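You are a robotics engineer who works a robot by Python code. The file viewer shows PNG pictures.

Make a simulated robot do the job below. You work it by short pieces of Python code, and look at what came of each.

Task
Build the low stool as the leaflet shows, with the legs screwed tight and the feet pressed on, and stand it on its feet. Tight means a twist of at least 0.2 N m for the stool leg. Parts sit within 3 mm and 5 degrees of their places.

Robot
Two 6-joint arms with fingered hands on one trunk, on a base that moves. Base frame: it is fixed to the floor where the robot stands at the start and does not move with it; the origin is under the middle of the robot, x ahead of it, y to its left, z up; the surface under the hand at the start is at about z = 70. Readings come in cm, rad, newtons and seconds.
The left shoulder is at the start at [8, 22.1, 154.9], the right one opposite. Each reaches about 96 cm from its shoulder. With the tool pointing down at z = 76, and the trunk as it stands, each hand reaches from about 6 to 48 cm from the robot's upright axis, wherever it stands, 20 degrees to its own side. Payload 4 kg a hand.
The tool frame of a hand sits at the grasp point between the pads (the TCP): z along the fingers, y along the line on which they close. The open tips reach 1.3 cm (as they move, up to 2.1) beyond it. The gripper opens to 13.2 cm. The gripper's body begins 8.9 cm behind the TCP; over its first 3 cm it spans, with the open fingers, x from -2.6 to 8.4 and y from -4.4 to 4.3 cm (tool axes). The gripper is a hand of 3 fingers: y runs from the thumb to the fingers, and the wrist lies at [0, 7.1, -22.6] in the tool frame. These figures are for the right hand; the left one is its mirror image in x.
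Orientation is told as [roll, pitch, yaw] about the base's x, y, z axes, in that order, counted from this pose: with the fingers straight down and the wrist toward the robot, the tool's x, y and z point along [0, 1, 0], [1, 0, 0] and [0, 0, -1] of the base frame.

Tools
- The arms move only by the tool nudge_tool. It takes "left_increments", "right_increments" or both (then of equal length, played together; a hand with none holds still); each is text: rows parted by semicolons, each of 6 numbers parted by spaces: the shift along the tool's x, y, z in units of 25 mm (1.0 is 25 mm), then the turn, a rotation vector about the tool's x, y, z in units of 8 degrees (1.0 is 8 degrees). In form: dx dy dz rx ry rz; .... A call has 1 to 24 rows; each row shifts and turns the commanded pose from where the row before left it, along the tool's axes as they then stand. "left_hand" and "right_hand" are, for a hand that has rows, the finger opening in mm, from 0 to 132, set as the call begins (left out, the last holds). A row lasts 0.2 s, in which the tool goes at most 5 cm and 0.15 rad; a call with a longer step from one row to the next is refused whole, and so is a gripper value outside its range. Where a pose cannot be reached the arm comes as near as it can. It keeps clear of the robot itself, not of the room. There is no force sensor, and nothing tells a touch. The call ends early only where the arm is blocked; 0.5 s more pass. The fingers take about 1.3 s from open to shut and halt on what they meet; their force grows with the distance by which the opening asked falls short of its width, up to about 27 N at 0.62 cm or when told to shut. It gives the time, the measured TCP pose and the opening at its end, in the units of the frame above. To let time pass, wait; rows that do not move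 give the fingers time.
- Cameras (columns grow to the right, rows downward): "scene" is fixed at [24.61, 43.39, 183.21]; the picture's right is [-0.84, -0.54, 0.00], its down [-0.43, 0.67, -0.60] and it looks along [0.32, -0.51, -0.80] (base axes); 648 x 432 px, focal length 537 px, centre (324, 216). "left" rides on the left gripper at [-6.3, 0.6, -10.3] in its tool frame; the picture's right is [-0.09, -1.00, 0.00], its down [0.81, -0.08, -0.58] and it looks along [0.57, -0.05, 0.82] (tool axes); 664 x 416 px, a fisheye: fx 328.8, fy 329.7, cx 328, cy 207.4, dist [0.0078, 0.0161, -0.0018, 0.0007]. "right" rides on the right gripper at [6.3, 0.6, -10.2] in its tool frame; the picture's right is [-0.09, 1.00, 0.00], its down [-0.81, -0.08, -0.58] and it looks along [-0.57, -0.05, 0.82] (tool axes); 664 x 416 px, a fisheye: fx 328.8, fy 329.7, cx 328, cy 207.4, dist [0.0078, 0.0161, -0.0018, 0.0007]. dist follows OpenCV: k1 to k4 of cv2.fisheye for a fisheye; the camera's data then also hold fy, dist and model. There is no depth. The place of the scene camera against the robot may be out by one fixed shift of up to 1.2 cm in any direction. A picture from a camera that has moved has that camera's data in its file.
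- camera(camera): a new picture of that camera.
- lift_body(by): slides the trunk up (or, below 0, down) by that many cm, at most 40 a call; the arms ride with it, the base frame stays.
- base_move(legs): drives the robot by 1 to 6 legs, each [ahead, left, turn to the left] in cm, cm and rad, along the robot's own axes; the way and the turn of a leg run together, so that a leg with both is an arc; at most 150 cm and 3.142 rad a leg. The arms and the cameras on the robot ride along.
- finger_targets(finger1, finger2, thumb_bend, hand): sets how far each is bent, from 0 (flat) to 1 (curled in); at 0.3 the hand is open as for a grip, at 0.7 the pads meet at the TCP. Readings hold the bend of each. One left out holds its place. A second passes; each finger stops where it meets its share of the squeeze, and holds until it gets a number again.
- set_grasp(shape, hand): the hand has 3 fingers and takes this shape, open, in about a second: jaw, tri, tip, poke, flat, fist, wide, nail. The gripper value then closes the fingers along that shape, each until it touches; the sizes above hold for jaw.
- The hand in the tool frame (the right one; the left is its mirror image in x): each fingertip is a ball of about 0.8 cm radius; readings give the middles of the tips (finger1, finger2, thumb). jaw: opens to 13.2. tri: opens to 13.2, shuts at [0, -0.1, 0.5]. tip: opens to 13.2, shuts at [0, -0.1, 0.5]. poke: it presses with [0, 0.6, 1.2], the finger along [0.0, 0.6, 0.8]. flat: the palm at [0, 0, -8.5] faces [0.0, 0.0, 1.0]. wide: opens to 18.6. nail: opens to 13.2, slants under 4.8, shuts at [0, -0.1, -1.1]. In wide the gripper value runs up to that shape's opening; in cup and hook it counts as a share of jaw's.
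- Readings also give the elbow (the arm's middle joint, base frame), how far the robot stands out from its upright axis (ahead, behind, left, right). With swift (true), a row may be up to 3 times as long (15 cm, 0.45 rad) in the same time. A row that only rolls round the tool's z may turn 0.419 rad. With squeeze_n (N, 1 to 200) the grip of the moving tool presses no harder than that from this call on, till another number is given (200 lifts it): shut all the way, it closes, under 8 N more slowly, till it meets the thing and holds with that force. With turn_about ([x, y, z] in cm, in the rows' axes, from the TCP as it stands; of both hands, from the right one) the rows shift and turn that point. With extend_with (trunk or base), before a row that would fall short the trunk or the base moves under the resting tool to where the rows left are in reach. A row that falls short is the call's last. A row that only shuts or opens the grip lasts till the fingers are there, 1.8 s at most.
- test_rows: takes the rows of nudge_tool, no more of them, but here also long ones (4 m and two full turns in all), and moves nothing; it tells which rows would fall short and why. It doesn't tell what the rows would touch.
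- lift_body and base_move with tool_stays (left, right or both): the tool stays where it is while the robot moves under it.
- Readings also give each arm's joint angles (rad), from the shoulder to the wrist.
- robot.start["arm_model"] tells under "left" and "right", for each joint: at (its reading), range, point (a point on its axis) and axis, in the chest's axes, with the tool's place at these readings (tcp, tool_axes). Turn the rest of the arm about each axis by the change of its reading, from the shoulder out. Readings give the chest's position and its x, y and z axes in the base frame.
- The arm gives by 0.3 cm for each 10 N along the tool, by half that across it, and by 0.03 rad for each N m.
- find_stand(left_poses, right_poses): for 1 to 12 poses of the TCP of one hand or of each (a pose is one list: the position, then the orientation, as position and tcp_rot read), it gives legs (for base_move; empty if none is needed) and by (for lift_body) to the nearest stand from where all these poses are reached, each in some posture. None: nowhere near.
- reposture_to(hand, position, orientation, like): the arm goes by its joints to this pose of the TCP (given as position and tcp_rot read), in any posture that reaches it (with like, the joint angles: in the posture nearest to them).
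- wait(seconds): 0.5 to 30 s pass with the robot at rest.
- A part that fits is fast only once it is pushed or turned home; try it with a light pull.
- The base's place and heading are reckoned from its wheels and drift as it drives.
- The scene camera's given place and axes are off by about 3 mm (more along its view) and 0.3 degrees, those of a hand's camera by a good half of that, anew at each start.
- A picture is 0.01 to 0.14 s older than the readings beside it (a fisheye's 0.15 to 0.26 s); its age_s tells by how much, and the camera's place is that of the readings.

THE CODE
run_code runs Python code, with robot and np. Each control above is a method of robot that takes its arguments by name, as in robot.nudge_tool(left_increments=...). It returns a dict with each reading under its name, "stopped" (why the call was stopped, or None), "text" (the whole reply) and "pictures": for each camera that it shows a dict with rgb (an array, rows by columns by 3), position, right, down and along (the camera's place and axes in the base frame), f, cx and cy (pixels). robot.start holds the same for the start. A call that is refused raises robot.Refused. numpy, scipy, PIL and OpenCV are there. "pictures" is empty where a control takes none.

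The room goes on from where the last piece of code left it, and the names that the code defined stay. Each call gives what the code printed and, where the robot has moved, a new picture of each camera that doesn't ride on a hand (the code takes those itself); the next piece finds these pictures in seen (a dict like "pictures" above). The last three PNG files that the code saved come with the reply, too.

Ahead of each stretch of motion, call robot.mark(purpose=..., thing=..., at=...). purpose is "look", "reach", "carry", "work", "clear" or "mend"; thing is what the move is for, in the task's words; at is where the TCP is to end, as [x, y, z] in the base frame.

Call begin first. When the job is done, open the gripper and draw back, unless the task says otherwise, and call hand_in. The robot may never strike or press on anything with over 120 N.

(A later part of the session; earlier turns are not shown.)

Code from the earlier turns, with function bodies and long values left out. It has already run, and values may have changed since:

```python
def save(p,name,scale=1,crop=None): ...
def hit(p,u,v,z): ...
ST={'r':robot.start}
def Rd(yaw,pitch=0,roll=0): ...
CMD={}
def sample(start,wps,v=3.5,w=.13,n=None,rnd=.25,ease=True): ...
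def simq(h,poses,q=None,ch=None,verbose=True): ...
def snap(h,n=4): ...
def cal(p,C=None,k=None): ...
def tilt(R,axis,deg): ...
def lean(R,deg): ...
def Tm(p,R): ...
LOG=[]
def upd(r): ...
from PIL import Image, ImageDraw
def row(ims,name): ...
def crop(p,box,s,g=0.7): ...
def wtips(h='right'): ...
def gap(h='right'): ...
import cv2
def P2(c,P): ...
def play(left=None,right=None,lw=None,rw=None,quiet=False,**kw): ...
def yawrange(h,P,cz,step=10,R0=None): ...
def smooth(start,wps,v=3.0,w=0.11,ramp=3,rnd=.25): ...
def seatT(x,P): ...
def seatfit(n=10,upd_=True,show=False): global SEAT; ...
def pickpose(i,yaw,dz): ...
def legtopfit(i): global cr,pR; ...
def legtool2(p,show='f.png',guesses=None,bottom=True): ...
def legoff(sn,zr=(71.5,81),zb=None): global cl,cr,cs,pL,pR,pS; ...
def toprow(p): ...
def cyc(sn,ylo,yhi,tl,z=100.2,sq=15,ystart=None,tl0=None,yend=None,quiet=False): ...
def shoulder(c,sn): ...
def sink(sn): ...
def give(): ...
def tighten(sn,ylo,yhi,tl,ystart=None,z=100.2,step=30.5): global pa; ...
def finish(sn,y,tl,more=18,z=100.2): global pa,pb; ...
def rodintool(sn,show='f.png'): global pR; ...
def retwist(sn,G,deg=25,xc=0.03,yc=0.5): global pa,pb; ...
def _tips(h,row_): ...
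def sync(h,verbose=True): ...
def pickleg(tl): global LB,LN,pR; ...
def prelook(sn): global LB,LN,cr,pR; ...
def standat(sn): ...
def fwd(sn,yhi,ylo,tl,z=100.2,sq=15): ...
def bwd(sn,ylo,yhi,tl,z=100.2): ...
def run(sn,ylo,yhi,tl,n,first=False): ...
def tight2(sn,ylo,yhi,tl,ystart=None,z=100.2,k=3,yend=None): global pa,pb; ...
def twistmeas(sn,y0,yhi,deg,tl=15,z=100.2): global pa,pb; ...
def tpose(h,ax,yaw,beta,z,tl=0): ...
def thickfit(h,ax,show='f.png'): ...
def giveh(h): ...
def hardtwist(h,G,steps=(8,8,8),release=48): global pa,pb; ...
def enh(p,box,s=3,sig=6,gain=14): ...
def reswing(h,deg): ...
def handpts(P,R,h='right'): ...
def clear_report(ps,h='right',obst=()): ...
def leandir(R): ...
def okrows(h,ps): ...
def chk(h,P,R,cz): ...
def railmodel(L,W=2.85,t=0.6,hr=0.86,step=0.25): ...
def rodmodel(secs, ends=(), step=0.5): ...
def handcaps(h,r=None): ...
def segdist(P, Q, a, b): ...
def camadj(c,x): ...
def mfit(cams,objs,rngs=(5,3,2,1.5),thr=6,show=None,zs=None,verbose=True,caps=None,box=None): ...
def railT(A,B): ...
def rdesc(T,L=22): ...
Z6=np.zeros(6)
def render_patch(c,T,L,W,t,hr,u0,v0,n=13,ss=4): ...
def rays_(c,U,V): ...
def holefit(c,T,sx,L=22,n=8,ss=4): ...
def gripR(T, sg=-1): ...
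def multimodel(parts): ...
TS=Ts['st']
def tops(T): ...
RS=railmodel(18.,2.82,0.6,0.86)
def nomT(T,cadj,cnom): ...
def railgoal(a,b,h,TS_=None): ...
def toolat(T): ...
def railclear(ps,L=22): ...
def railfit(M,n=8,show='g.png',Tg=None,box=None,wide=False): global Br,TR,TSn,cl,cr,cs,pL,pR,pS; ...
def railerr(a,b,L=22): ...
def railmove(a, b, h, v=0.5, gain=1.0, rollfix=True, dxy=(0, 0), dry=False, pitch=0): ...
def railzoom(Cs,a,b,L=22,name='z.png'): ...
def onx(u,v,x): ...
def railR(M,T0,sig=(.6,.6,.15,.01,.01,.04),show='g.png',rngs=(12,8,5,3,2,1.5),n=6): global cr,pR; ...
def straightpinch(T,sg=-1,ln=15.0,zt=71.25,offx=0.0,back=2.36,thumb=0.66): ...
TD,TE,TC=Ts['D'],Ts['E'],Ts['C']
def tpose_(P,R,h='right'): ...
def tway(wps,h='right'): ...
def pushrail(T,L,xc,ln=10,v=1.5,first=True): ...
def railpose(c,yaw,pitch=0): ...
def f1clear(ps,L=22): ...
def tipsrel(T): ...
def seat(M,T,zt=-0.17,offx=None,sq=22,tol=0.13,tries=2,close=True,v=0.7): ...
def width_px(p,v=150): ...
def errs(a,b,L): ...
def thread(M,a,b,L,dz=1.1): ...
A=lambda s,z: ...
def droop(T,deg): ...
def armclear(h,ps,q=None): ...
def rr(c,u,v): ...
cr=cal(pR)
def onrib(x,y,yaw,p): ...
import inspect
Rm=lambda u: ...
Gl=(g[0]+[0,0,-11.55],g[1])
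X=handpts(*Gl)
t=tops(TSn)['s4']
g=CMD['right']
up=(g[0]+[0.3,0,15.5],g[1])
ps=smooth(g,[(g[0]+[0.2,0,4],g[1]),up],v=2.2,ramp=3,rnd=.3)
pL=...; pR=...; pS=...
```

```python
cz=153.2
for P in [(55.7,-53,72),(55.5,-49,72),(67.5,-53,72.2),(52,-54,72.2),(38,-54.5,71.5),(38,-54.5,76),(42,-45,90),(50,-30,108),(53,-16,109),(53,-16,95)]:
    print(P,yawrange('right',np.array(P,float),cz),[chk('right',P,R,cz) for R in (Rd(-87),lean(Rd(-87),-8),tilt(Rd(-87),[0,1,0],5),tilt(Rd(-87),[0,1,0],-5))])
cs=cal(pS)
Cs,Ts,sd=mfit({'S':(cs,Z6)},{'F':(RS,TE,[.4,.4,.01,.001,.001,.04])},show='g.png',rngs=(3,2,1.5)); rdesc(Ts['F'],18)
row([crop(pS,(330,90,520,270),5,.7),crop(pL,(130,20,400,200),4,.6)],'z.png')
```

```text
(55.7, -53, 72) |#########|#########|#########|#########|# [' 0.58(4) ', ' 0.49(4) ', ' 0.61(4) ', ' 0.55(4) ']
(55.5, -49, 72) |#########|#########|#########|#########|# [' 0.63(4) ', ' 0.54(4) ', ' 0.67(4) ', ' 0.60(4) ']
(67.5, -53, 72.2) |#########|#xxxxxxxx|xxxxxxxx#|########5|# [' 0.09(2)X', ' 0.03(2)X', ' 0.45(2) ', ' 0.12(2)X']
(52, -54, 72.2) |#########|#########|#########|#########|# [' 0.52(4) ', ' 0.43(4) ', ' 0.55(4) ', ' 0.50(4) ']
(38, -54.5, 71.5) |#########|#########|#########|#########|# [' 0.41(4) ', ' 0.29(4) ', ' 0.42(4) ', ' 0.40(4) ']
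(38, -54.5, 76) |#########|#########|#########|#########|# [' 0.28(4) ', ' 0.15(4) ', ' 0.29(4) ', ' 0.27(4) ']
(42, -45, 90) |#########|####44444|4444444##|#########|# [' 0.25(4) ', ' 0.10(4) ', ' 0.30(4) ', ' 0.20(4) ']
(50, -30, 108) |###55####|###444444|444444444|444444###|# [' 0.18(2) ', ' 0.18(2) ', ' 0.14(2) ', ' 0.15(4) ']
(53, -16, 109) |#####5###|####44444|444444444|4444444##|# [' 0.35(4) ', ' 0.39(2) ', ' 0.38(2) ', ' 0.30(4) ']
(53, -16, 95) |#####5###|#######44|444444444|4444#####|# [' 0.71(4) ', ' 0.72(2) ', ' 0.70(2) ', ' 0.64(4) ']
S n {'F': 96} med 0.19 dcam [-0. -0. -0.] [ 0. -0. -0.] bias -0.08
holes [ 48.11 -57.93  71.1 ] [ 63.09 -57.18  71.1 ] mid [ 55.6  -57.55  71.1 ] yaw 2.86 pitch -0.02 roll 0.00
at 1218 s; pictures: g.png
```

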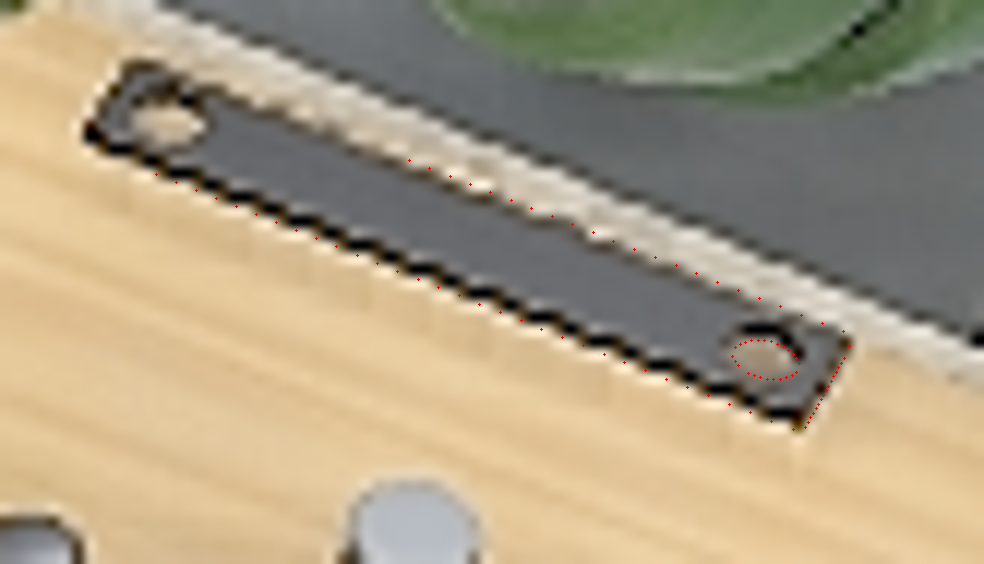

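```python
cl=cal(pL)
a=np.array(crop(pS,(300,60,540,240),5,.7)); 
def mark(im,c,P,o,z,col=(255,0,0)):
    for u in P2(c,np.array(P,float)): cv2.circle(im,(int((u[0]-o[0]+.5)*z),int((u[1]-o[1]+.5)*z)),3,col,-1)
mark(a,cs,[(x,-62.3,84.9) for x in range(38,90,4)],(300,60),5)
mark(a,cs,[(x,-62.3,82) for x in range(38,90,4)],(300,60),5,(0,0,255))
b=np.array(crop(pL,(130,20,400,200),4,.5))
mark(b,cl,[(x,-62.3,84.9) for x in range(38,90,4)],(130,20),4)
mark(b,cl,[(x,-62.3,82) for x in range(38,90,4)],(130,20),4,(0,0,255))
mark(b,cl,[(x,-62.3,76) for x in range(38,90,4)],(130,20),4,(0,255,0))
Image.fromarray(a).save('a.png'); Image.fromarray(b).save('b.png')
```

```text
at 1218 s; pictures: a.png, b.png
```

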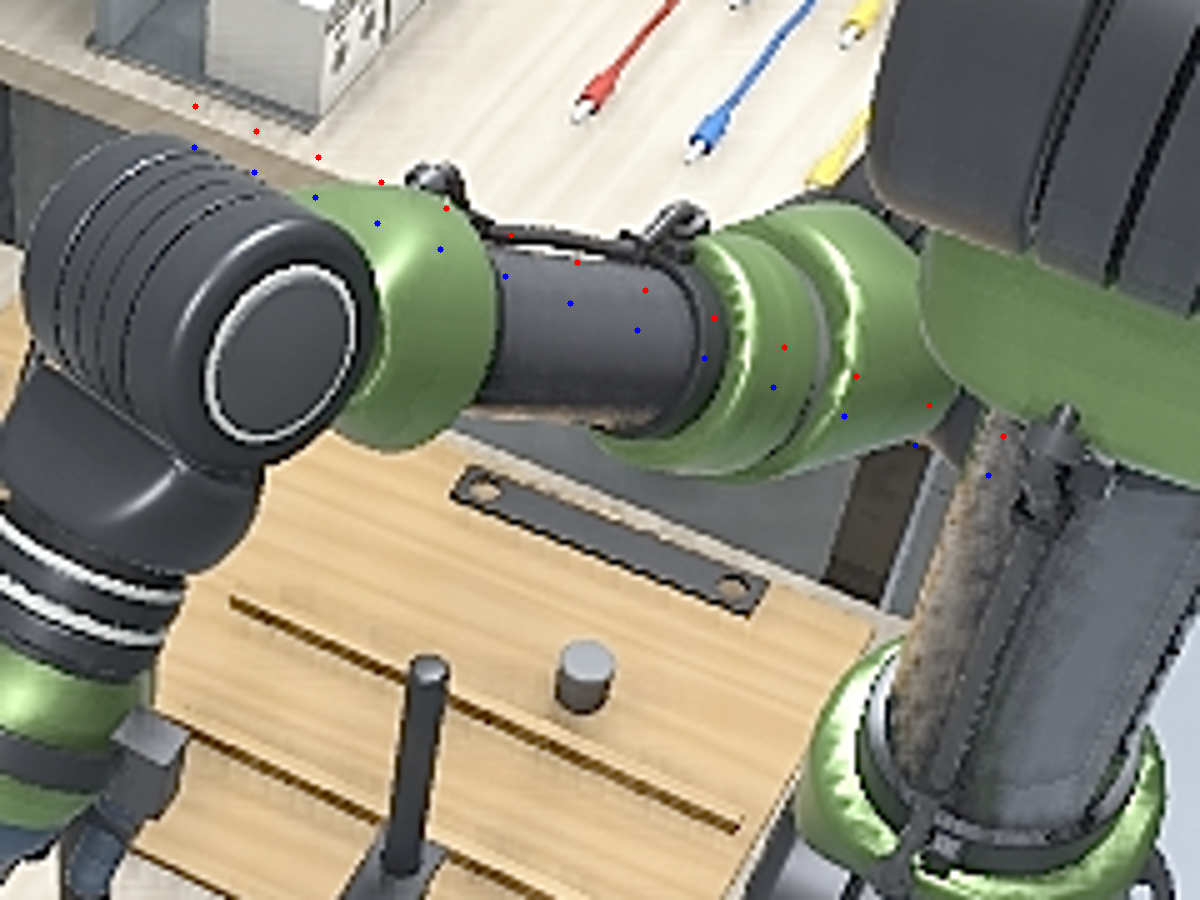

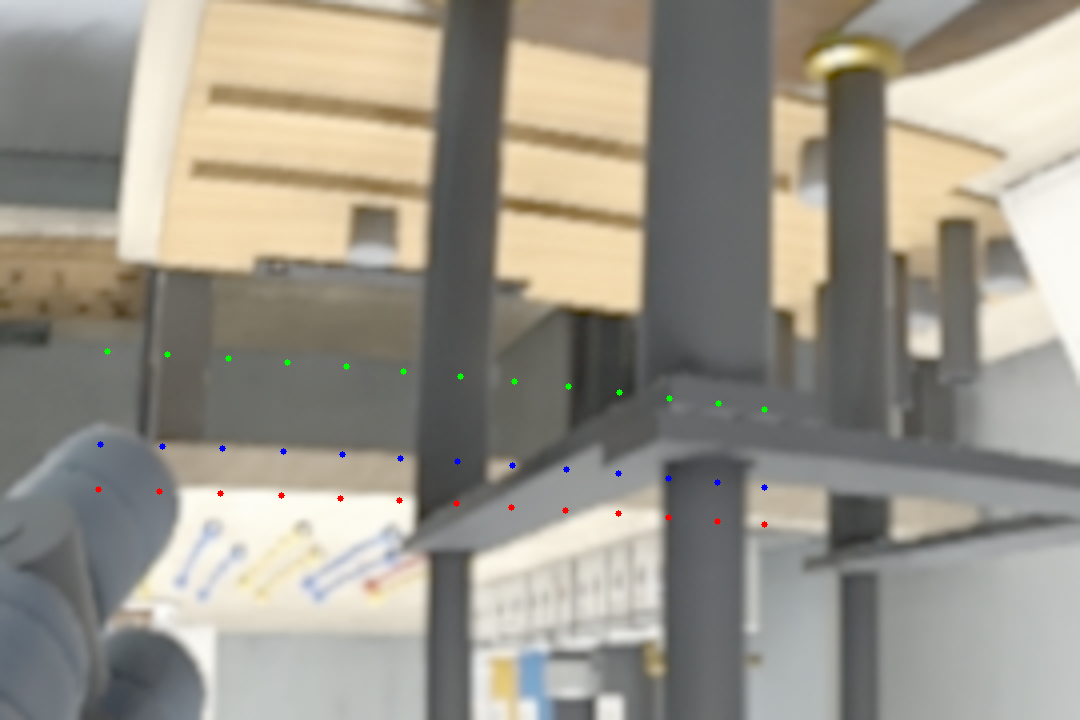

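```python
TE=Ts['F']
Rp=lean(Rd(-87.1),-10); fm=np.array([0,7.4,0.5])
F0=(TE@[0,-(1.41+.75+.55),0,1])[:3]; F0[2]=71.72
P0=F0-Rp@fm; print(P0, P0+Rp@[0,-7.5,.4])
pre=(P0+[0,0.4,1.8],Rp)
g=CMD['right']
ps=smooth(g,[(np.array([54.5,-12,112.]),Rd(-88)),(np.array([55,-27,111.]),Rd(-88)),(np.array([55.3,-44,95.]),Rd(-87.1)),(P0+[0,2.5,9],Rp),pre],v=4,w=.12,ramp=4,rnd=.4)
print(len(ps),okrows('right',ps),armclear('right',ps)); simq('right',ps)
def t2clear(ps,w=7.4):
    L=[[x,y,z] for x in(-2.6,2.6) for y,z in((w+.8,.5),(w+.8,-4),(6.5,-8),(4.4,-9),(4.4,-13.8),(4.6,-17),(7.1,-17.3),(11,-19),(12.4,-22))]+[[8.4,2.5,-9],[8.4,2.5,-12]]
    best=99
    for P,R in ps:
        X=P+np.array(L)@R.T; dy=X[:,1]+61.8; dz=np.maximum(X[:,2]-84.9,81.5-X[:,2]); dx=38-X[:,0]
        d=np.where((dy<0)&(dz<0)&(dx<0),-1,np.sqrt(np.clip(dy,0,None)**2+np.clip(dz,0,None)**2+np.clip(dx,0,None)**2)); best=min(best,d.min())
    return round(float(best),1)
print(t2clear(ps),t2clear([(P0,Rp)]))
best=99
for P,R in ps:
    X=P+np.array([[x,y,z] for x in (-2,2) for y in(-8.3,8.2) for z in (2.1,-4)]+[[8.4,0,-9]])@R.T
    for k,t in tops(TS).items(): best=min(best,np.hypot(np.clip(np.hypot(*(X[:,:2]-t[:2]).T)-.8,0,None),np.clip(X[:,2]-t[2],0,None)).min())
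print(best)
```

```text
[ 55.37 -53.07  73.5 ] [ 54.99 -45.62  74.41]
23 True ({'s1': 19.9, 's2': 27.5, 's3': 27.0, 's4': 29.8}, array([ 31.79, -48.85, 115.93]))
right 23 rows; err 0.00 margin (0.185, 'row', 10, 'joint', 4) max dq 0.18 q [ 0.54  0.03  1.04  0.69 -1.64  0.82]
1.2 1.5
3.857533934252428
at 1218 s; pictures: scene
```

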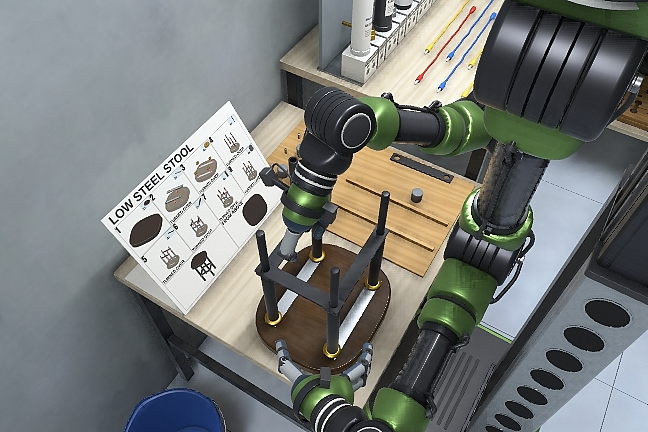

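```python
Rp=lean(Rd(-87.1),-7)
F0=(TE@[0.15,-(1.41+.75+.55),0,1])[:3]; F0[2]=71.72
P0=F0-Rp@fm; print(P0, P0+Rp@[0,-7.5,.4])
pre=(P0+[0,0.3,1.5],Rp)
ps=smooth(g,[(np.array([54.5,-12,112.]),Rd(-88)),(np.array([55,-27,111.]),Rd(-88)),(np.array([55.5,-43,95.]),Rd(-87.1)),(P0+[0.3,3.5,7.5],Rp),pre],v=3.6,w=.12,ramp=4,rnd=.4)
print(len(ps),t2clear(ps),t2clear([(P0,Rp)]))
if okrows('right',ps):
    robot.mark(purpose='reach',thing='short rail',at=[round(float(v),1) for v in P0])
    play(right=ps+[ps[-1]],rw=132); upd(robot.wait(seconds=0.5)); print(ST['r']['right_fingertips'],wtips())
    T=railR(RS,TE,sig=(.6,.6,.3,.005,.005,.04)); rdesc(T,18); save(pR,'a.png')
```

```text
[ 55.51 -52.98  73.12] [ 55.13 -45.49  73.64]
25 1.6 1.8
right t=1224.6 [ 55.61 -52.72  74.58] [ -0.     7.05 -87.15] w 13.09 | meas-cmd [ 0.1  -0.04 -0.04] [ 0.05  0.   -0.05] chest [19.99, -24.46, 153.07]
[[1.2, 7.49, 0.54], [-1.17, 7.37, 0.56], [-0.01, -7.45, 0.41]] [[ 57.17 -60.03  73.13]
 [ 54.79 -60.03  73.13]
 [ 55.22 -45.3   75.08]]
R n {'F': 89} med 0.17 dcam [0. 0. 0.] [0. 0. 0.] bias -0.37
tips in rail [ 1.46 -2.49  2.01 -0.91 -2.37  1.96  0.19 12.32  3.91]
holes [ 48.07 -57.97  71.27] [ 63.05 -57.25  71.03] mid [ 55.56 -57.61  71.15] yaw 2.76 pitch -0.93 roll 0.11
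at 1225 s; pictures: scene, g.png, a.png
```

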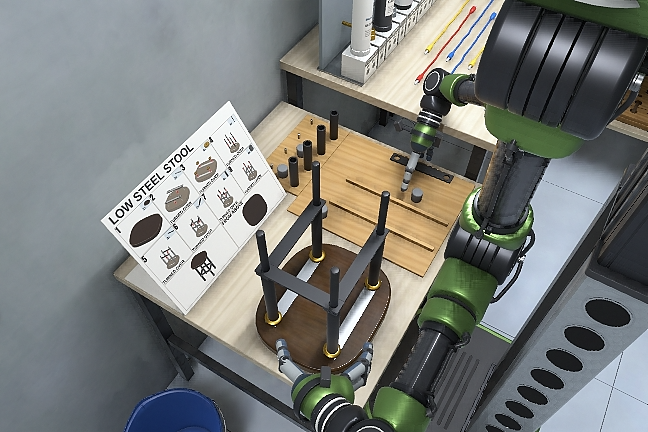

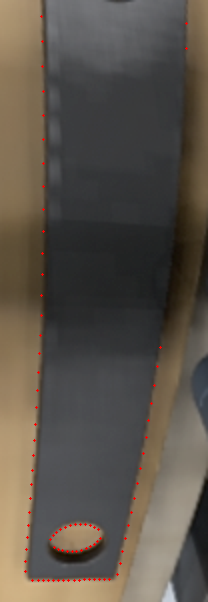

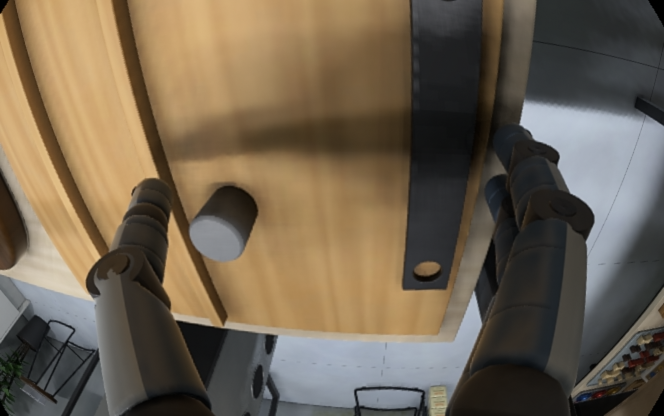

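```python
g=CMD['right']; ey=np.array([-np.sin(np.radians(2.8)),np.cos(np.radians(2.8)),0])
A=g[0]+[-0.15,-0.25,-1.38]; B=A+4.0*ey
ps=smooth(g,[(A,g[1])],v=0.6,ramp=1,rnd=0)+smooth((A,g[1]),[(B,g[1])],v=0.6,ramp=2,rnd=0)
if okrows('right',ps):
    robot.mark(purpose='work',thing='short rail',at=[round(float(v),1) for v in B])
    play(right=ps+[ps[-1]]); upd(robot.wait(seconds=0.5)); print(wtips())
    T0=TE.copy(); T0[:3,3]+=3.5*ey
    T=railR(RS,T0,sig=(.6,.6,.15,.005,.005,.05)); rdesc(T,18); save(pR,'a.png')
```

```text
right t=1228.0 [ 55.25 -48.83  73.33] [  0.06   6.59 -87.03] w 13.1 | meas-cmd [0.08 0.1  0.09] [-0.41 -0.08  0.06] chest [19.95, -24.43, 153.07]
[[ 56.79 -56.15  71.92]
 [ 54.42 -56.14  71.91]
 [ 54.86 -41.4   73.79]]
R n {'F': 89} med 0.23 dcam [-0.  0. -0.] [ 0. -0. -0.] bias -0.43
tips in rail [ 1.15 -1.7   0.99 -1.21 -1.52  0.95  0.28 13.15  2.85]
holes [ 48.02 -55.09  71.06] [ 62.98 -53.99  70.83] mid [ 55.5  -54.54  70.94] yaw 4.21 pitch -0.85 roll 0.02
at 1229 s; pictures: scene, g.png, a.png
```

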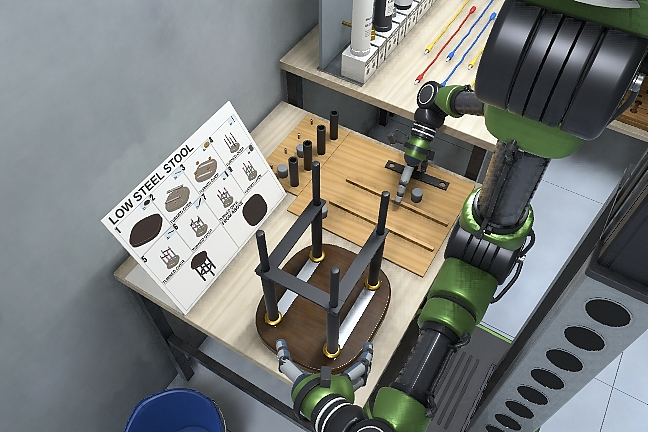

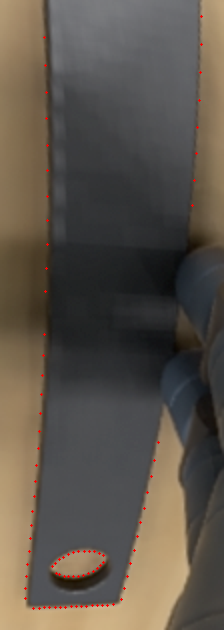

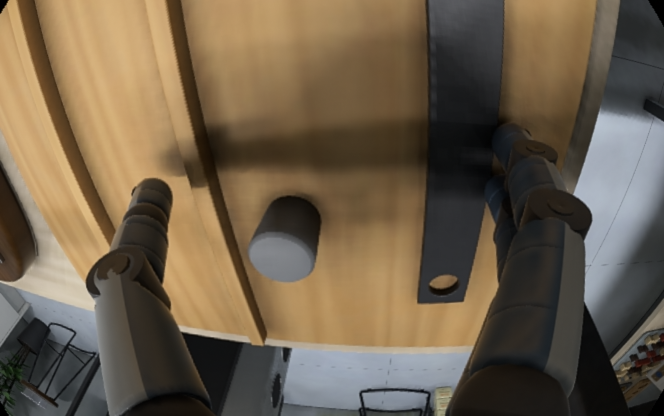

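```python
TE=railpose((55.5,-54.54,71.1),4.2); ex=TE[:3,0]
Re=tilt(Rd(-86),[0,1,0],8); ft=np.array([-1.2,0.8,0.5])
F1=(TE@[9+.75+.6,0,0,1])[:3]; F1[2]=71.6; P1=F1-Re@ft; print(P1)
g=CMD['right']
pa=smooth(g,[(g[0]+[0.3,-0.3,1.5],g[1]),(g[0]+[1.5,-0.5,3.5],g[1])],v=1.5,ramp=1,rnd=.3)
pb=smooth(pa[-1],[(np.array([62,-51.5,77.3]),Re),(P1+[0,0,3],Re),(P1+[0,0,0.9],Re)],v=1.8,ramp=2,rnd=.4)
print(len(pa),len(pb),t2clear(pa),t2clear(pb,3)); simq('right',pa+pb+[(P1,Re)])
if okrows('right',pa+pb+[(P1,Re)]):
    robot.mark(purpose='reach',thing='short rail',at=[round(float(v),1) for v in P1])
    play(right=pa,quiet=True); play(right=pb+[pb[-1]],rw=0,squeeze_n=20); upd(robot.wait(seconds=0.5)); print(ST['r']['right_fingertips'],wtips())
    T=railR(RS,TE,sig=(.6,.6,.15,.005,.005,.05)); rdesc(T,18); save(pR,'a.png')
```

```text
[ 66.88 -52.91  72.26]
4 10 4.0 2.2
right 15 rows; err 0.01 margin (0.415, 'row', 3, 'joint', 4) max dq 0.11 q [ 0.36  0.29  0.63  0.73 -1.24  0.73]
right t=1232.8 [ 67.01 -52.74  73.3 ] [  7.96  -0.11 -86.12] w 5.57 | meas-cmd [0.13 0.17 0.14] [-0.12  0.03 -0.12] chest [20.02, -24.44, 153.07]
[[1.22, 2.9, 0.51], [-1.19, 3.06, 0.45], [-0.02, -2.86, 0.47]] [[ 68.48 -55.55  72.97]
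 [ 66.1  -55.87  72.7 ]
 [ 66.86 -49.88  72.83]]
R n {'F': 129} med 0.18 dcam [ 0. -0.  0.] [-0. -0. -0.] bias -0.51
tips in rail [12.87 -2.13  1.69 10.47 -2.27  1.43 11.69  3.64  1.55]
holes [ 48.02 -55.    71.17] [ 62.97 -53.84  71.25] mid [ 55.5  -54.42  71.21] yaw 4.43 pitch 0.33 roll -0.03
at 1233 s; pictures: scene, g.png, a.png
```

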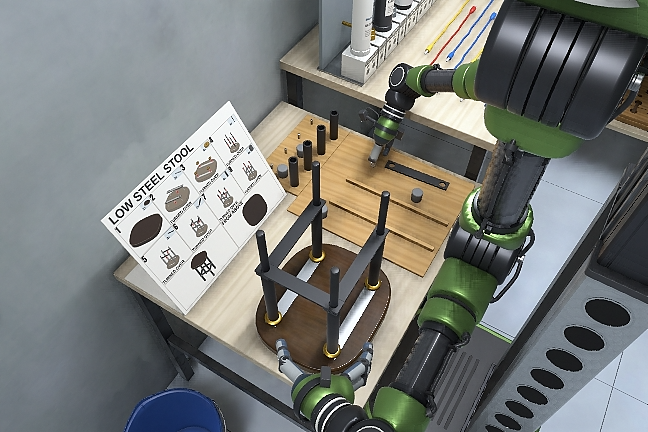

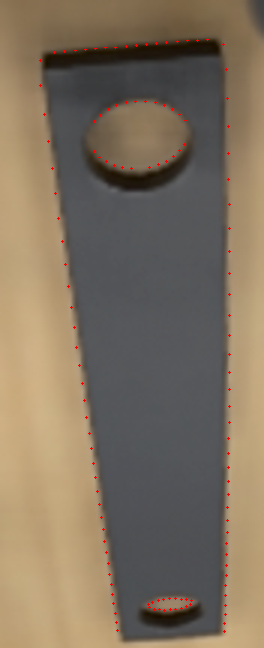

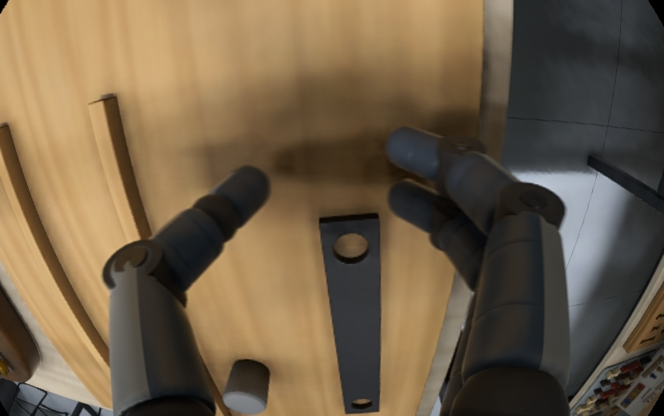

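```python
print(LOG[-3:] if isinstance(LOG,list) else '')
upd(robot.wait(seconds=1)); print(ST['r']['text'])
```

```text
[{'stopped': None, 'clock': 1229.9, 'left_position': [43.35, 12.56, 98.87], 'left_tcp_rot': [0.984, 0.08, -2.652], 'left_width': 12.46, 'left_shape': 'jaw', 'left_bend': [0.32, 0.32, 0.32], 'left_fingertips': [[-1.18, 7.04, 0.45], [1.21, 7.09, 0.44], [0.03, -7.19, 0.38]], 'left_joint angles': [1.592, -0.269, 0.0, 1.801, 1.164, -1.822, 2.531], 'left_elbow': [28.18, -8.72, 115.87], 'right_position': [56.61, -49.25, 76.74], 'right_tcp_rot': [0.001, 0.12, -1.522], 'right_width': 13.1, 'right_shape': 'jaw', 'right_bend': [0.3, 0.3, 0.3], 'right_fingertips': [[1.2, 7.49, 0.54], [-1.17, 7.37, 0.56], [-0.01, -7.45, 0.41]], 'right_joint angles': [0.403, -0.052, 0.0, 1.213, 0.716, -1.593, 0.969], 'right_elbow': [29.63, -47.39, 115.43], "right joints allow a turn about the tool's z of": [1.745, -4.189], 'trunk travel left (down, up)': [-78.3, 5.7], 'robot x, y, heading': [19.6, -24.82, -0.007], 'stands out': [45.8, 29.0, 54.7, 41.0], 'chest position': [19.97, -24.43, 153.07], 'chest axes': [[1.0, -0.0012, -0.001], [0.0012, 1.0, -0.0001], [0.001, 0.0001, 1.0]]}, {'stopped': None, 'clock': 1232.8, 'left_position': [43.35, 12.55, 98.87], 'left_tcp_rot': [0.984, 0.08, -2.652], 'left_width': 12.46, 'left_shape': 'jaw', 'left_bend': [0.32, 0.32, 0.32], 'left_fingertips': [[-1.18, 7.04, 0.45], [1.21, 7.09, 0.44], [0.03, -7.19, 0.38]], 'left_joint angles': [1.593, -0.269, 0.0, 1.801, 1.164, -1.824, 2.529], 'left_elbow': [28.18, -8.72, 115.87], 'right_position': [67.01, -52.74, 73.3], 'right_tcp_rot': [0.139, -0.002, -1.503], 'right_width': 5.57, 'right_shape': 'jaw', 'right_bend': [0.53, 0.52, 0.53], 'right_fingertips': [[1.24, 3.72, 0.44], [-1.17, 3.79, 0.47], [0.07, -3.66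, 0.38]], 'right_joint angles': [0.351, 0.223, 0.0, 0.78, 0.71, -1.299, 0.796], 'right_elbow': [39.04, -50.71, 117.42], "right joints allow a turn about the tool's z of": [1.571, -4.189], 'trunk travel left (down, up)': [-78.3, 5.7], 'robot x, y, heading': [19.6, -24.82, -0.007], 'stands out': [54.4, 29.0, 54.7, 42.1], 'chest position': [20.02, -24.44, 153.07], 'chest axes': [[1.0, -0.0012, -0.0013], [0.0012, 1.0, 0.0], [0.0013, 0.0, 1.0]]}, {'stopped': None, 'clock': 1233.3, 'left_position': [43.36, 12.55, 98.87], 'left_tcp_rot': [0.984, 0.08, -2.652], 'left_width': 12.46, 'left_shape': 'jaw', 'left_bend': [0.32, 0.32, 0.32], 'left_fingertips': [[-1.18, 7.04, 0.45], [1.21, 7.09, 0.44], [0.03, -7.19, 0.38]], 'left_joint angles': [1.593, -0.269, 0.0, 1.801, 1.164, -1.824, 2.529], 'left_elbow': [28.18, -8.72, 115.87], 'right_position': [67.01, -52.74, 73.3], 'right_tcp_rot': [0.139, -0.002, -1.503], 'right_width': 4.08, 'right_shape': 'jaw', 'right_bend': [0.57, 0.57, 0.58], 'right_fingertips': [[1.22, 2.9, 0.51], [-1.19, 3.06, 0.45], [-0.02, -2.86, 0.47]], 'right_joint angles': [0.351, 0.223, 0.0, 0.78, 0.71, -1.299, 0.796], 'right_elbow': [39.04, -50.71, 117.42], 'trunk travel left (down, up)': [-78.3, 5.7], 'robot x, y, heading': [19.6, -24.82, -0.007], 'stands out': [54.4, 29.0, 54.7, 42.1], 'chest position': [20.03, -24.45, 153.07], 'chest axes': [[1.0, -0.0012, -0.0013], [0.0012, 1.0, 0.0], [0.0013, 0.0, 1.0]]}]
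clock: 1235.4
left_position: [43.36, 12.55, 98.87]
left_tcp_rot: [0.984, 0.08, -2.652]
left_width: 12.46
left_shape: jaw
left_bend: [0.32, 0.32, 0.32]
left_fingertips: [[-1.18, 7.04, 0.45], [1.21, 7.09, 0.44], [0.03, -7.19, 0.38]]
left_joint angles: [1.593, -0.269, 0.0, 1.801, 1.164, -1.824, 2.529]
left_elbow: [28.18, -8.72, 115.87]
right_position: [67.0, -52.74, 73.3]
right_tcp_rot: [0.139, -0.002, -1.503]
right_width: 0.01
right_shape: jaw
right_bend: [0.72, 0.72, 0.72]
right_fingertips: [[1.14, 0.37, 0.38], [-1.26, 0.41, 0.37], [-0.04, -0.04, 0.05]]
right_joint angles: [0.351, 0.223, 0.0, 0.78, 0.71, -1.299, 0.796]
right_elbow: [39.19, -50.71, 117.36]
trunk travel left (down, up): [-78.3, 5.7]
robot x, y, heading: [19.6, -24.82, -0.007]
stands out: [54.4, 29.0, 54.7, 42.1]
chest position: [20.03, -24.45, 153.07]
chest axes: [[1.0, -0.0012, -0.0013], [0.0012, 1.0, 0.0], [0.0013, 0.0, 1.0]]
at 1235 s; pictures: scene
```

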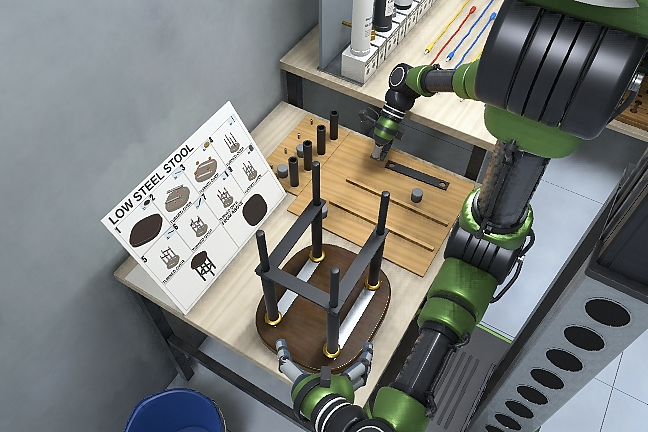

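```python
T=railR(RS,T,sig=(.3,.3,.15,.005,.005,.03),rngs=(6,4,3,2,1.5),show=None); rdesc(T,18)
rel=tipsrel(T)[1]; g=CMD['right']
A=g[0]+T[:3,:3]@[9+.75+.3-rel[0],0-rel[1],0]+[0,0,0.55-rel[2]]; print(A-g[0])
d=-np.array([np.cos(np.radians(5)),np.sin(np.radians(5)),0]); B=A+d*(12.0)
ps=smooth(g,[(A,g[1])],v=0.6,ramp=1,rnd=0)+smooth((A,g[1]),[(B,g[1])],v=0.9,ramp=3,rnd=0)
print(len(ps),t2clear(ps,1))
if okrows('right',ps):
    robot.mark(purpose='work',thing='short rail',at=[round(float(v),1) for v in B])
    play(right=ps+[ps[-1]]); upd(robot.wait(seconds=0.5)); print(wtips())
    T0=T.copy(); T0[:3,3]+=11.6*d
    T=railR(RS,T0,sig=(.6,.8,.15,.005,.005,.1),rngs=(25,16,12,8,5,3,2,1.5)); rdesc(T,18); save(pR,'a.png')
```

```text
R n {'F': 96} med 0.12 dcam [-0. -0. -0.] [-0. -0. -0.] bias -0.52
tips in rail [12.85  0.4   1.84 10.47  0.38  1.53 11.64  0.82  2.01]
holes [ 47.96 -55.    71.13] [ 62.91 -53.84  71.21] mid [ 55.44 -54.42  71.17] yaw 4.43 pitch 0.32 roll -0.04
[-0.39 -0.41 -0.98]
20 1.5
right t=1239.9 [ 54.63 -54.07  72.3 ] [  7.96  -0.11 -86.  ] w 0.01 | meas-cmd [0.09 0.29 0.12] [-0.12  0.03 -0.  ] chest [19.96, -24.42, 153.07]
[[ 55.82 -54.35  72.08]
 [ 53.49 -54.37  71.83]
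 [ 54.58 -54.02  72.24]]
R n {'F': 82} med 0.19 dcam [-0. -0.  0.] [0. 0. 0.] bias -0.51
tips in rail [12.11  0.16  0.87  9.78  0.32  0.63 10.9   0.58  1.04]
holes [ 36.29 -55.98  71.14] [ 51.24 -54.86  71.19] mid [ 43.76 -55.42  71.16] yaw 4.29 pitch 0.21 roll 0.01
at 1240 s; pictures: scene, g.png, a.png
```

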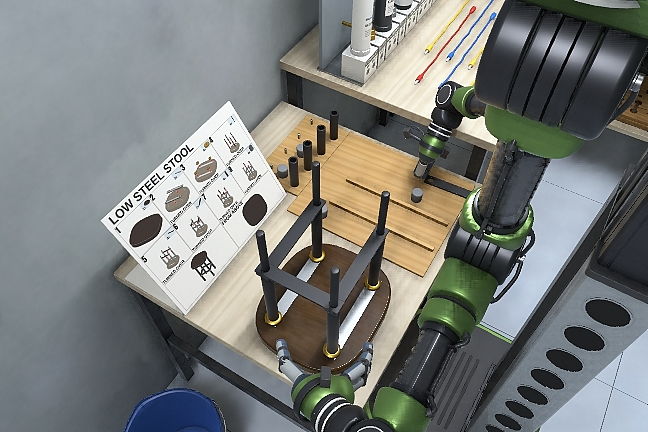

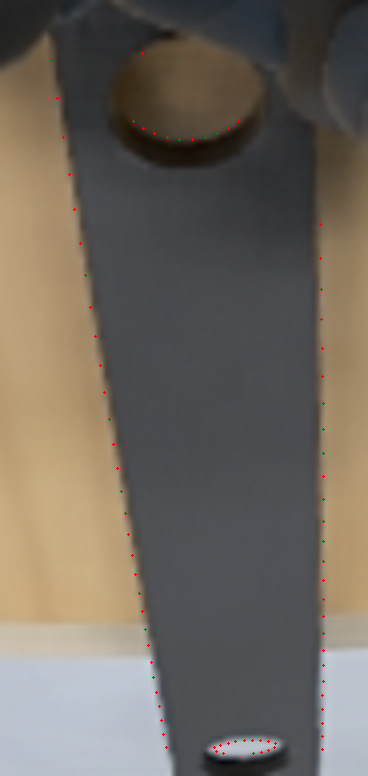

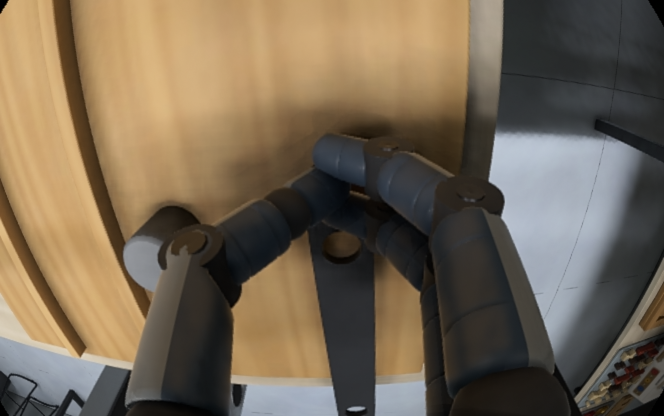

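```python
crop(pR,(260,340,440,416),8,1).save('a.png')
im=np.asarray(pR['rgb'],float); sat=(im[...,0]-im[...,2])/(im[...,0]+1)
for u in (270,290,310,322,382,395,410):
    col=sat[360:392,u-2:u+3].mean(1); hi=col[:4].mean(); 
    lo=0.22; thr=(hi+lo)/2; k=np.where(col<thr)[0][0]; v=360+k-1+(col[k-1]-thr)/(col[k-1]-col[k])
    print(u,round(v,1),hit(cr,(u,v),70.87), col[k-2:k+5].round(2))
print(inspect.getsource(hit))
```

```text
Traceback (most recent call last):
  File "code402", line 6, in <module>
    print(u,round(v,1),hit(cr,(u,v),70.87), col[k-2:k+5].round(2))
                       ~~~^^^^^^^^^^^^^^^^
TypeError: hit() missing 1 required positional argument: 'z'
at 1240 s; pictures: a.png
```

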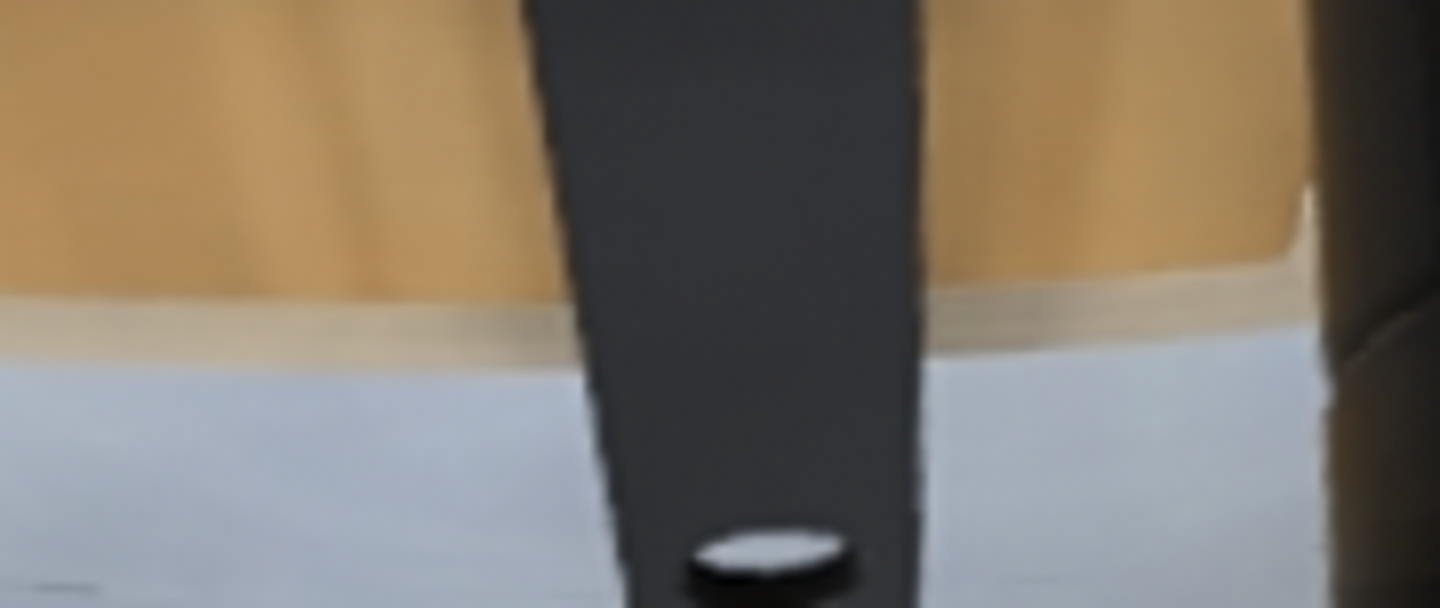

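```python
for u,v in ((270,376.6),(300,377.1),(325,377.6),(382,375.2),(410,372.8)):
    print(u,v,hit(cr,u,v,70.83))
print(hit(cr,300,385.8,70.03))
```

```text
270 376.6 [ 40.24 -50.1   70.83]
300 377.1 [ 40.31 -52.14  70.83]
325 377.6 [ 40.28 -53.8   70.83]
382 375.2 [ 40.37 -57.59  70.83]
410 372.8 [ 40.42 -59.49  70.83]
[ 37.89 -51.89  70.03]
at 1240 s; pictures: none, as the robot has not moved
```

```python
g=CMD['right']; d=-np.array([np.cos(np.radians(4.5)),np.sin(np.radians(4.5)),0]); B=g[0]+d*2.55
ps=smooth(g,[(B,g[1])],v=0.5,ramp=2,rnd=0)
robot.mark(purpose='work',thing='short rail',at=[round(float(v),1) for v in B])
play(right=ps+[ps[-1]]); upd(robot.wait(seconds=0.5))
T0=T.copy(); T0[:3,3]+=2.55*d
T=railR(RS,T0,sig=(.4,.4,.15,.005,.005,.05),rngs=(12,8,5,3,2,1.5)); rdesc(T,18); save(pR,'a.png')
```

```text
right t=1242.3 [ 52.07 -54.27  72.29] [  7.96  -0.11 -86.12] w 0.01 | meas-cmd [0.07 0.29 0.11] [-0.12  0.03 -0.12] chest [19.95, -24.42, 153.07]
R n {'F': 82} med 0.13 dcam [ 0.  0. -0.] [-0. -0. -0.] bias -0.53
tips in rail [12.02  0.26  0.9   9.72  0.33  0.5  10.8   0.67  1.06]
holes [ 33.81 -56.07  71.12] [ 48.77 -55.1   71.16] mid [ 41.29 -55.59  71.14] yaw 3.70 pitch 0.18 roll -0.00
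at 1243 s; pictures: scene, g.png, a.png
```

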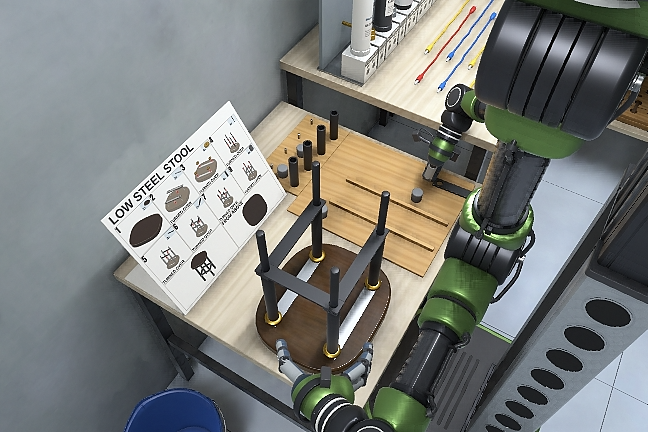

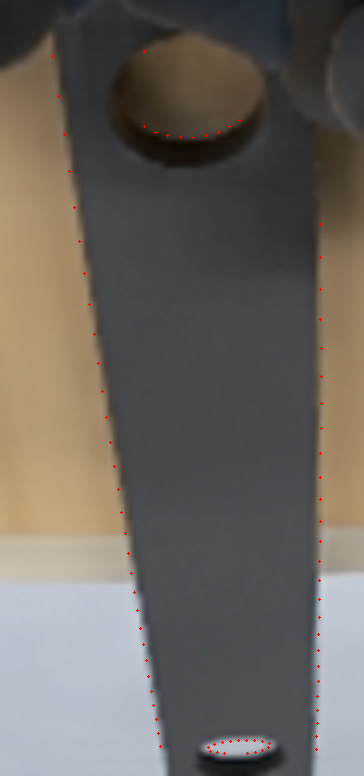

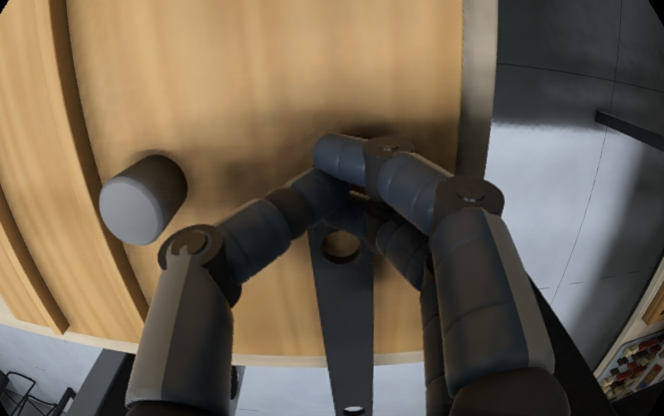

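```python
TE=railpose((41.29,-55.59,71.1),3.7)
Rg=tilt(Rd(-86.3),[0,1,0],-4); tipm=np.array([0,0,.45])
Pg=(TE@[-3.15,0,-0.1,1])[:3]-Rg@tipm; print(Pg)
g=CMD['right']
ps=smooth(g,[(g[0]+[0.4,0,1.2],g[1]),(g[0]+[-1,0,2.8],g[1]),(Pg+[3,0.8,3.2],Rg),(Pg+[0,0.1,2.4],Rg),(Pg+[0,0,1.2],Rg)],v=1.6,ramp=2,rnd=.4)
print(len(ps)); simq('right',ps+[(Pg,Rg)])
if okrows('right',ps+[(Pg,Rg)]):
    robot.mark(purpose='reach',thing='short rail',at=[round(float(v),1) for v in Pg])
    play(right=ps+[ps[-1]],rw=42); upd(robot.wait(seconds=0.5)); print(ST['r']['right_fingertips'],wtips())
    T=railR(RS,TE,sig=(.5,.5,.15,.005,.005,.04)); rdesc(T,18); save(pR,'a.png')
```

```text
[ 38.18 -55.79  71.45]
14
right 15 rows; err 0.01 margin (0.315, 'row', 11, 'joint', 4) max dq 0.07 q [ 0.91 -0.26  1.24  0.32 -1.62  0.53]
right t=1246.6 [ 38.14 -55.56  72.85] [ -4.01  -0.29 -86.06] w 4.15 | meas-cmd [-0.04  0.23  0.2 ] [-0.29 -0.01  0.24] chest [19.87, -24.4, 153.09]
[[1.23, 2.91, 0.47], [-1.22, 2.88, 0.5], [-0.01, -2.94, 0.45]] [[ 39.58 -58.35  72.28]
 [ 37.14 -58.49  72.42]
 [ 37.95 -52.6   72.36]]
R n {'F': 80} med 0.29 dcam [ 0.  0. -0.] [ 0. -0. -0.] bias -0.53
tips in rail [-1.93 -2.76  1.14 -4.38 -2.73  1.23 -3.18  3.09  1.19]
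holes [ 33.82 -55.97  71.25] [ 48.79 -54.97  70.97] mid [ 41.3  -55.47  71.11] yaw 3.86 pitch -1.07 roll -0.04
at 1247 s; pictures: scene, g.png, a.png
```

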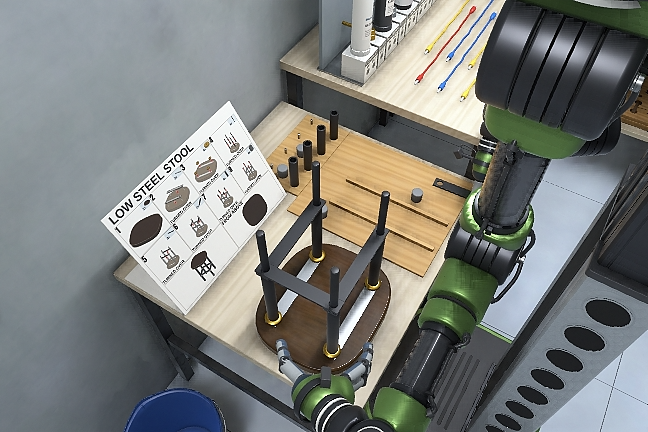

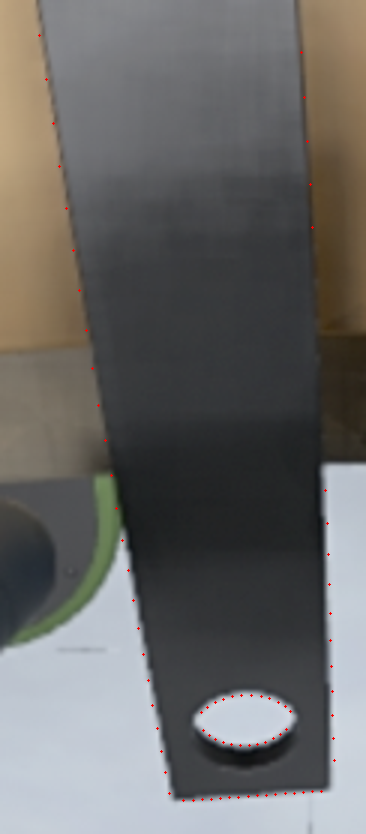

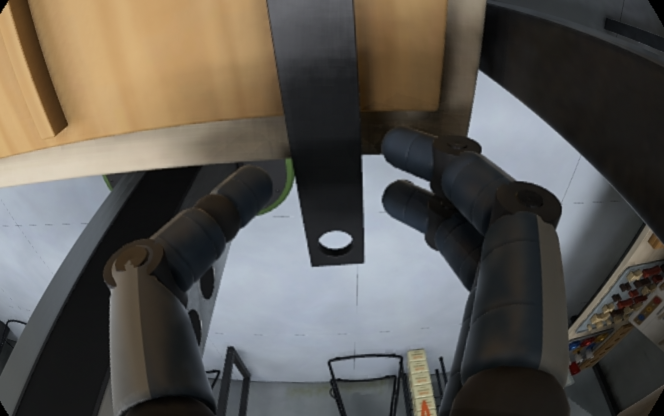

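```python
print(hit(cr,265,116.5,70.8),hit(cr,400,111.5,70.8))
g=CMD['right']; A=g[0]+[-0.05,-0.15,-1.38]
ps=sample(g,[(A,g[1])],v=0.5); play(right=ps+[ps[-1]]*2); upd(robot.wait(seconds=0.5)); print(wtips())
T=railR(RS,T,sig=(.3,.3,.15,.005,.005,.02),rngs=(6,4,3,2,1.5),show=None); rdesc(T,18); crop(pR,(200,80,450,280),4,.55).save('a.png')
```

```text
[ 40.2 -53.3  70.8] [ 40.27 -58.6   70.8 ]
right t=1248.4 [ 38.14 -55.75  71.5 ] [ -3.9   -0.46 -86.06] w 4.22 | meas-cmd [0.01 0.19 0.23] [-0.45 -0.13  0.24] chest [20.03, -24.24, 153.11]
[[ 39.53 -58.59  70.96]
 [ 37.09 -58.72  71.1 ]
 [ 37.9  -52.83  71.02]]
R n {'F': 79} med 0.20 dcam [ 0. -0. -0.] [ 0. -0. -0.] bias -0.51
tips in rail [-1.85 -2.98 -0.13 -4.3  -2.95 -0.04 -3.09  2.87 -0.09]
holes [ 33.7 -56.   71.2] [ 48.66 -54.98  70.91] mid [ 41.18 -55.49  71.05] yaw 3.88 pitch -1.12 roll -0.05
at 1249 s; pictures: scene, a.png
```

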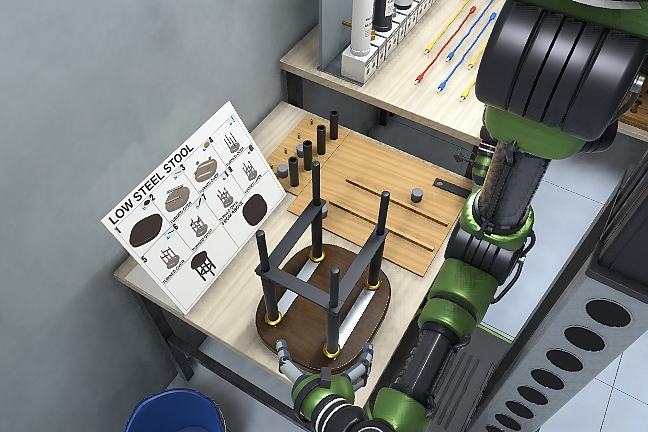

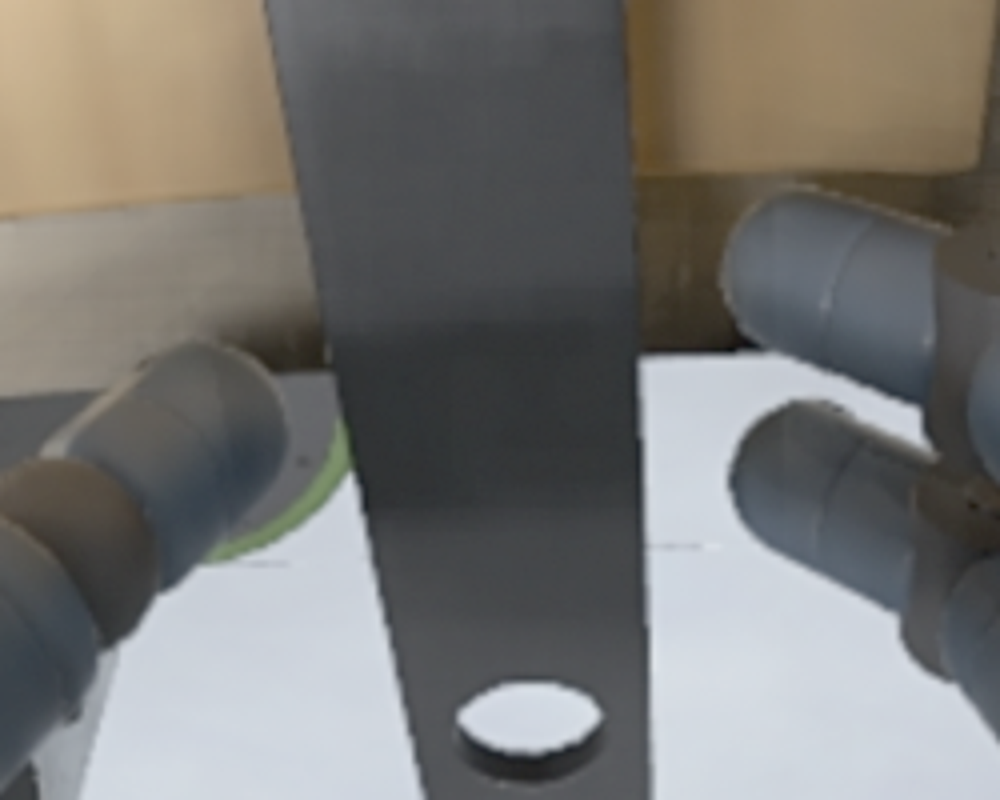

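```python
g=CMD['right']; play(right=[g]*2,rw=0,squeeze_n=24); upd(robot.wait(seconds=0.5)); print(ST['r']['right_fingertips'],gap())
T=railR(RS,T,sig=(.3,.3,.15,.03,.02,.03),rngs=(6,4,3,2,1.5),show=None); rdesc(T,18); crop(pR,(230,100,420,280),4,.55).save('a.png')
```

```text
right t=1250.0 [ 38.13 -55.87  71.55] [ -3.84  -0.63 -86.23] w 2.93 | meas-cmd [0.   0.07 0.28] [-0.62 -0.2   0.07] chest [19.94, -24.42, 153.0]
[[1.26, 2.33, 0.44], [-1.15, 1.84, 0.53], [0.02, -2.31, 0.47]] 4.395025597195083
R n {'F': 70} med 0.24 dcam [-0.  0. -0.] [-0. -0.  0.] bias -0.53
tips in rail [-1.94 -2.44  0.03 -4.35 -1.92  0.06 -3.13  2.21  0.03]
holes [ 33.78 -56.06  71.08] [ 48.74 -54.92  70.81] mid [ 41.26 -55.49  70.94] yaw 4.38 pitch -1.06 roll -0.20
at 1251 s; pictures: scene, a.png
```

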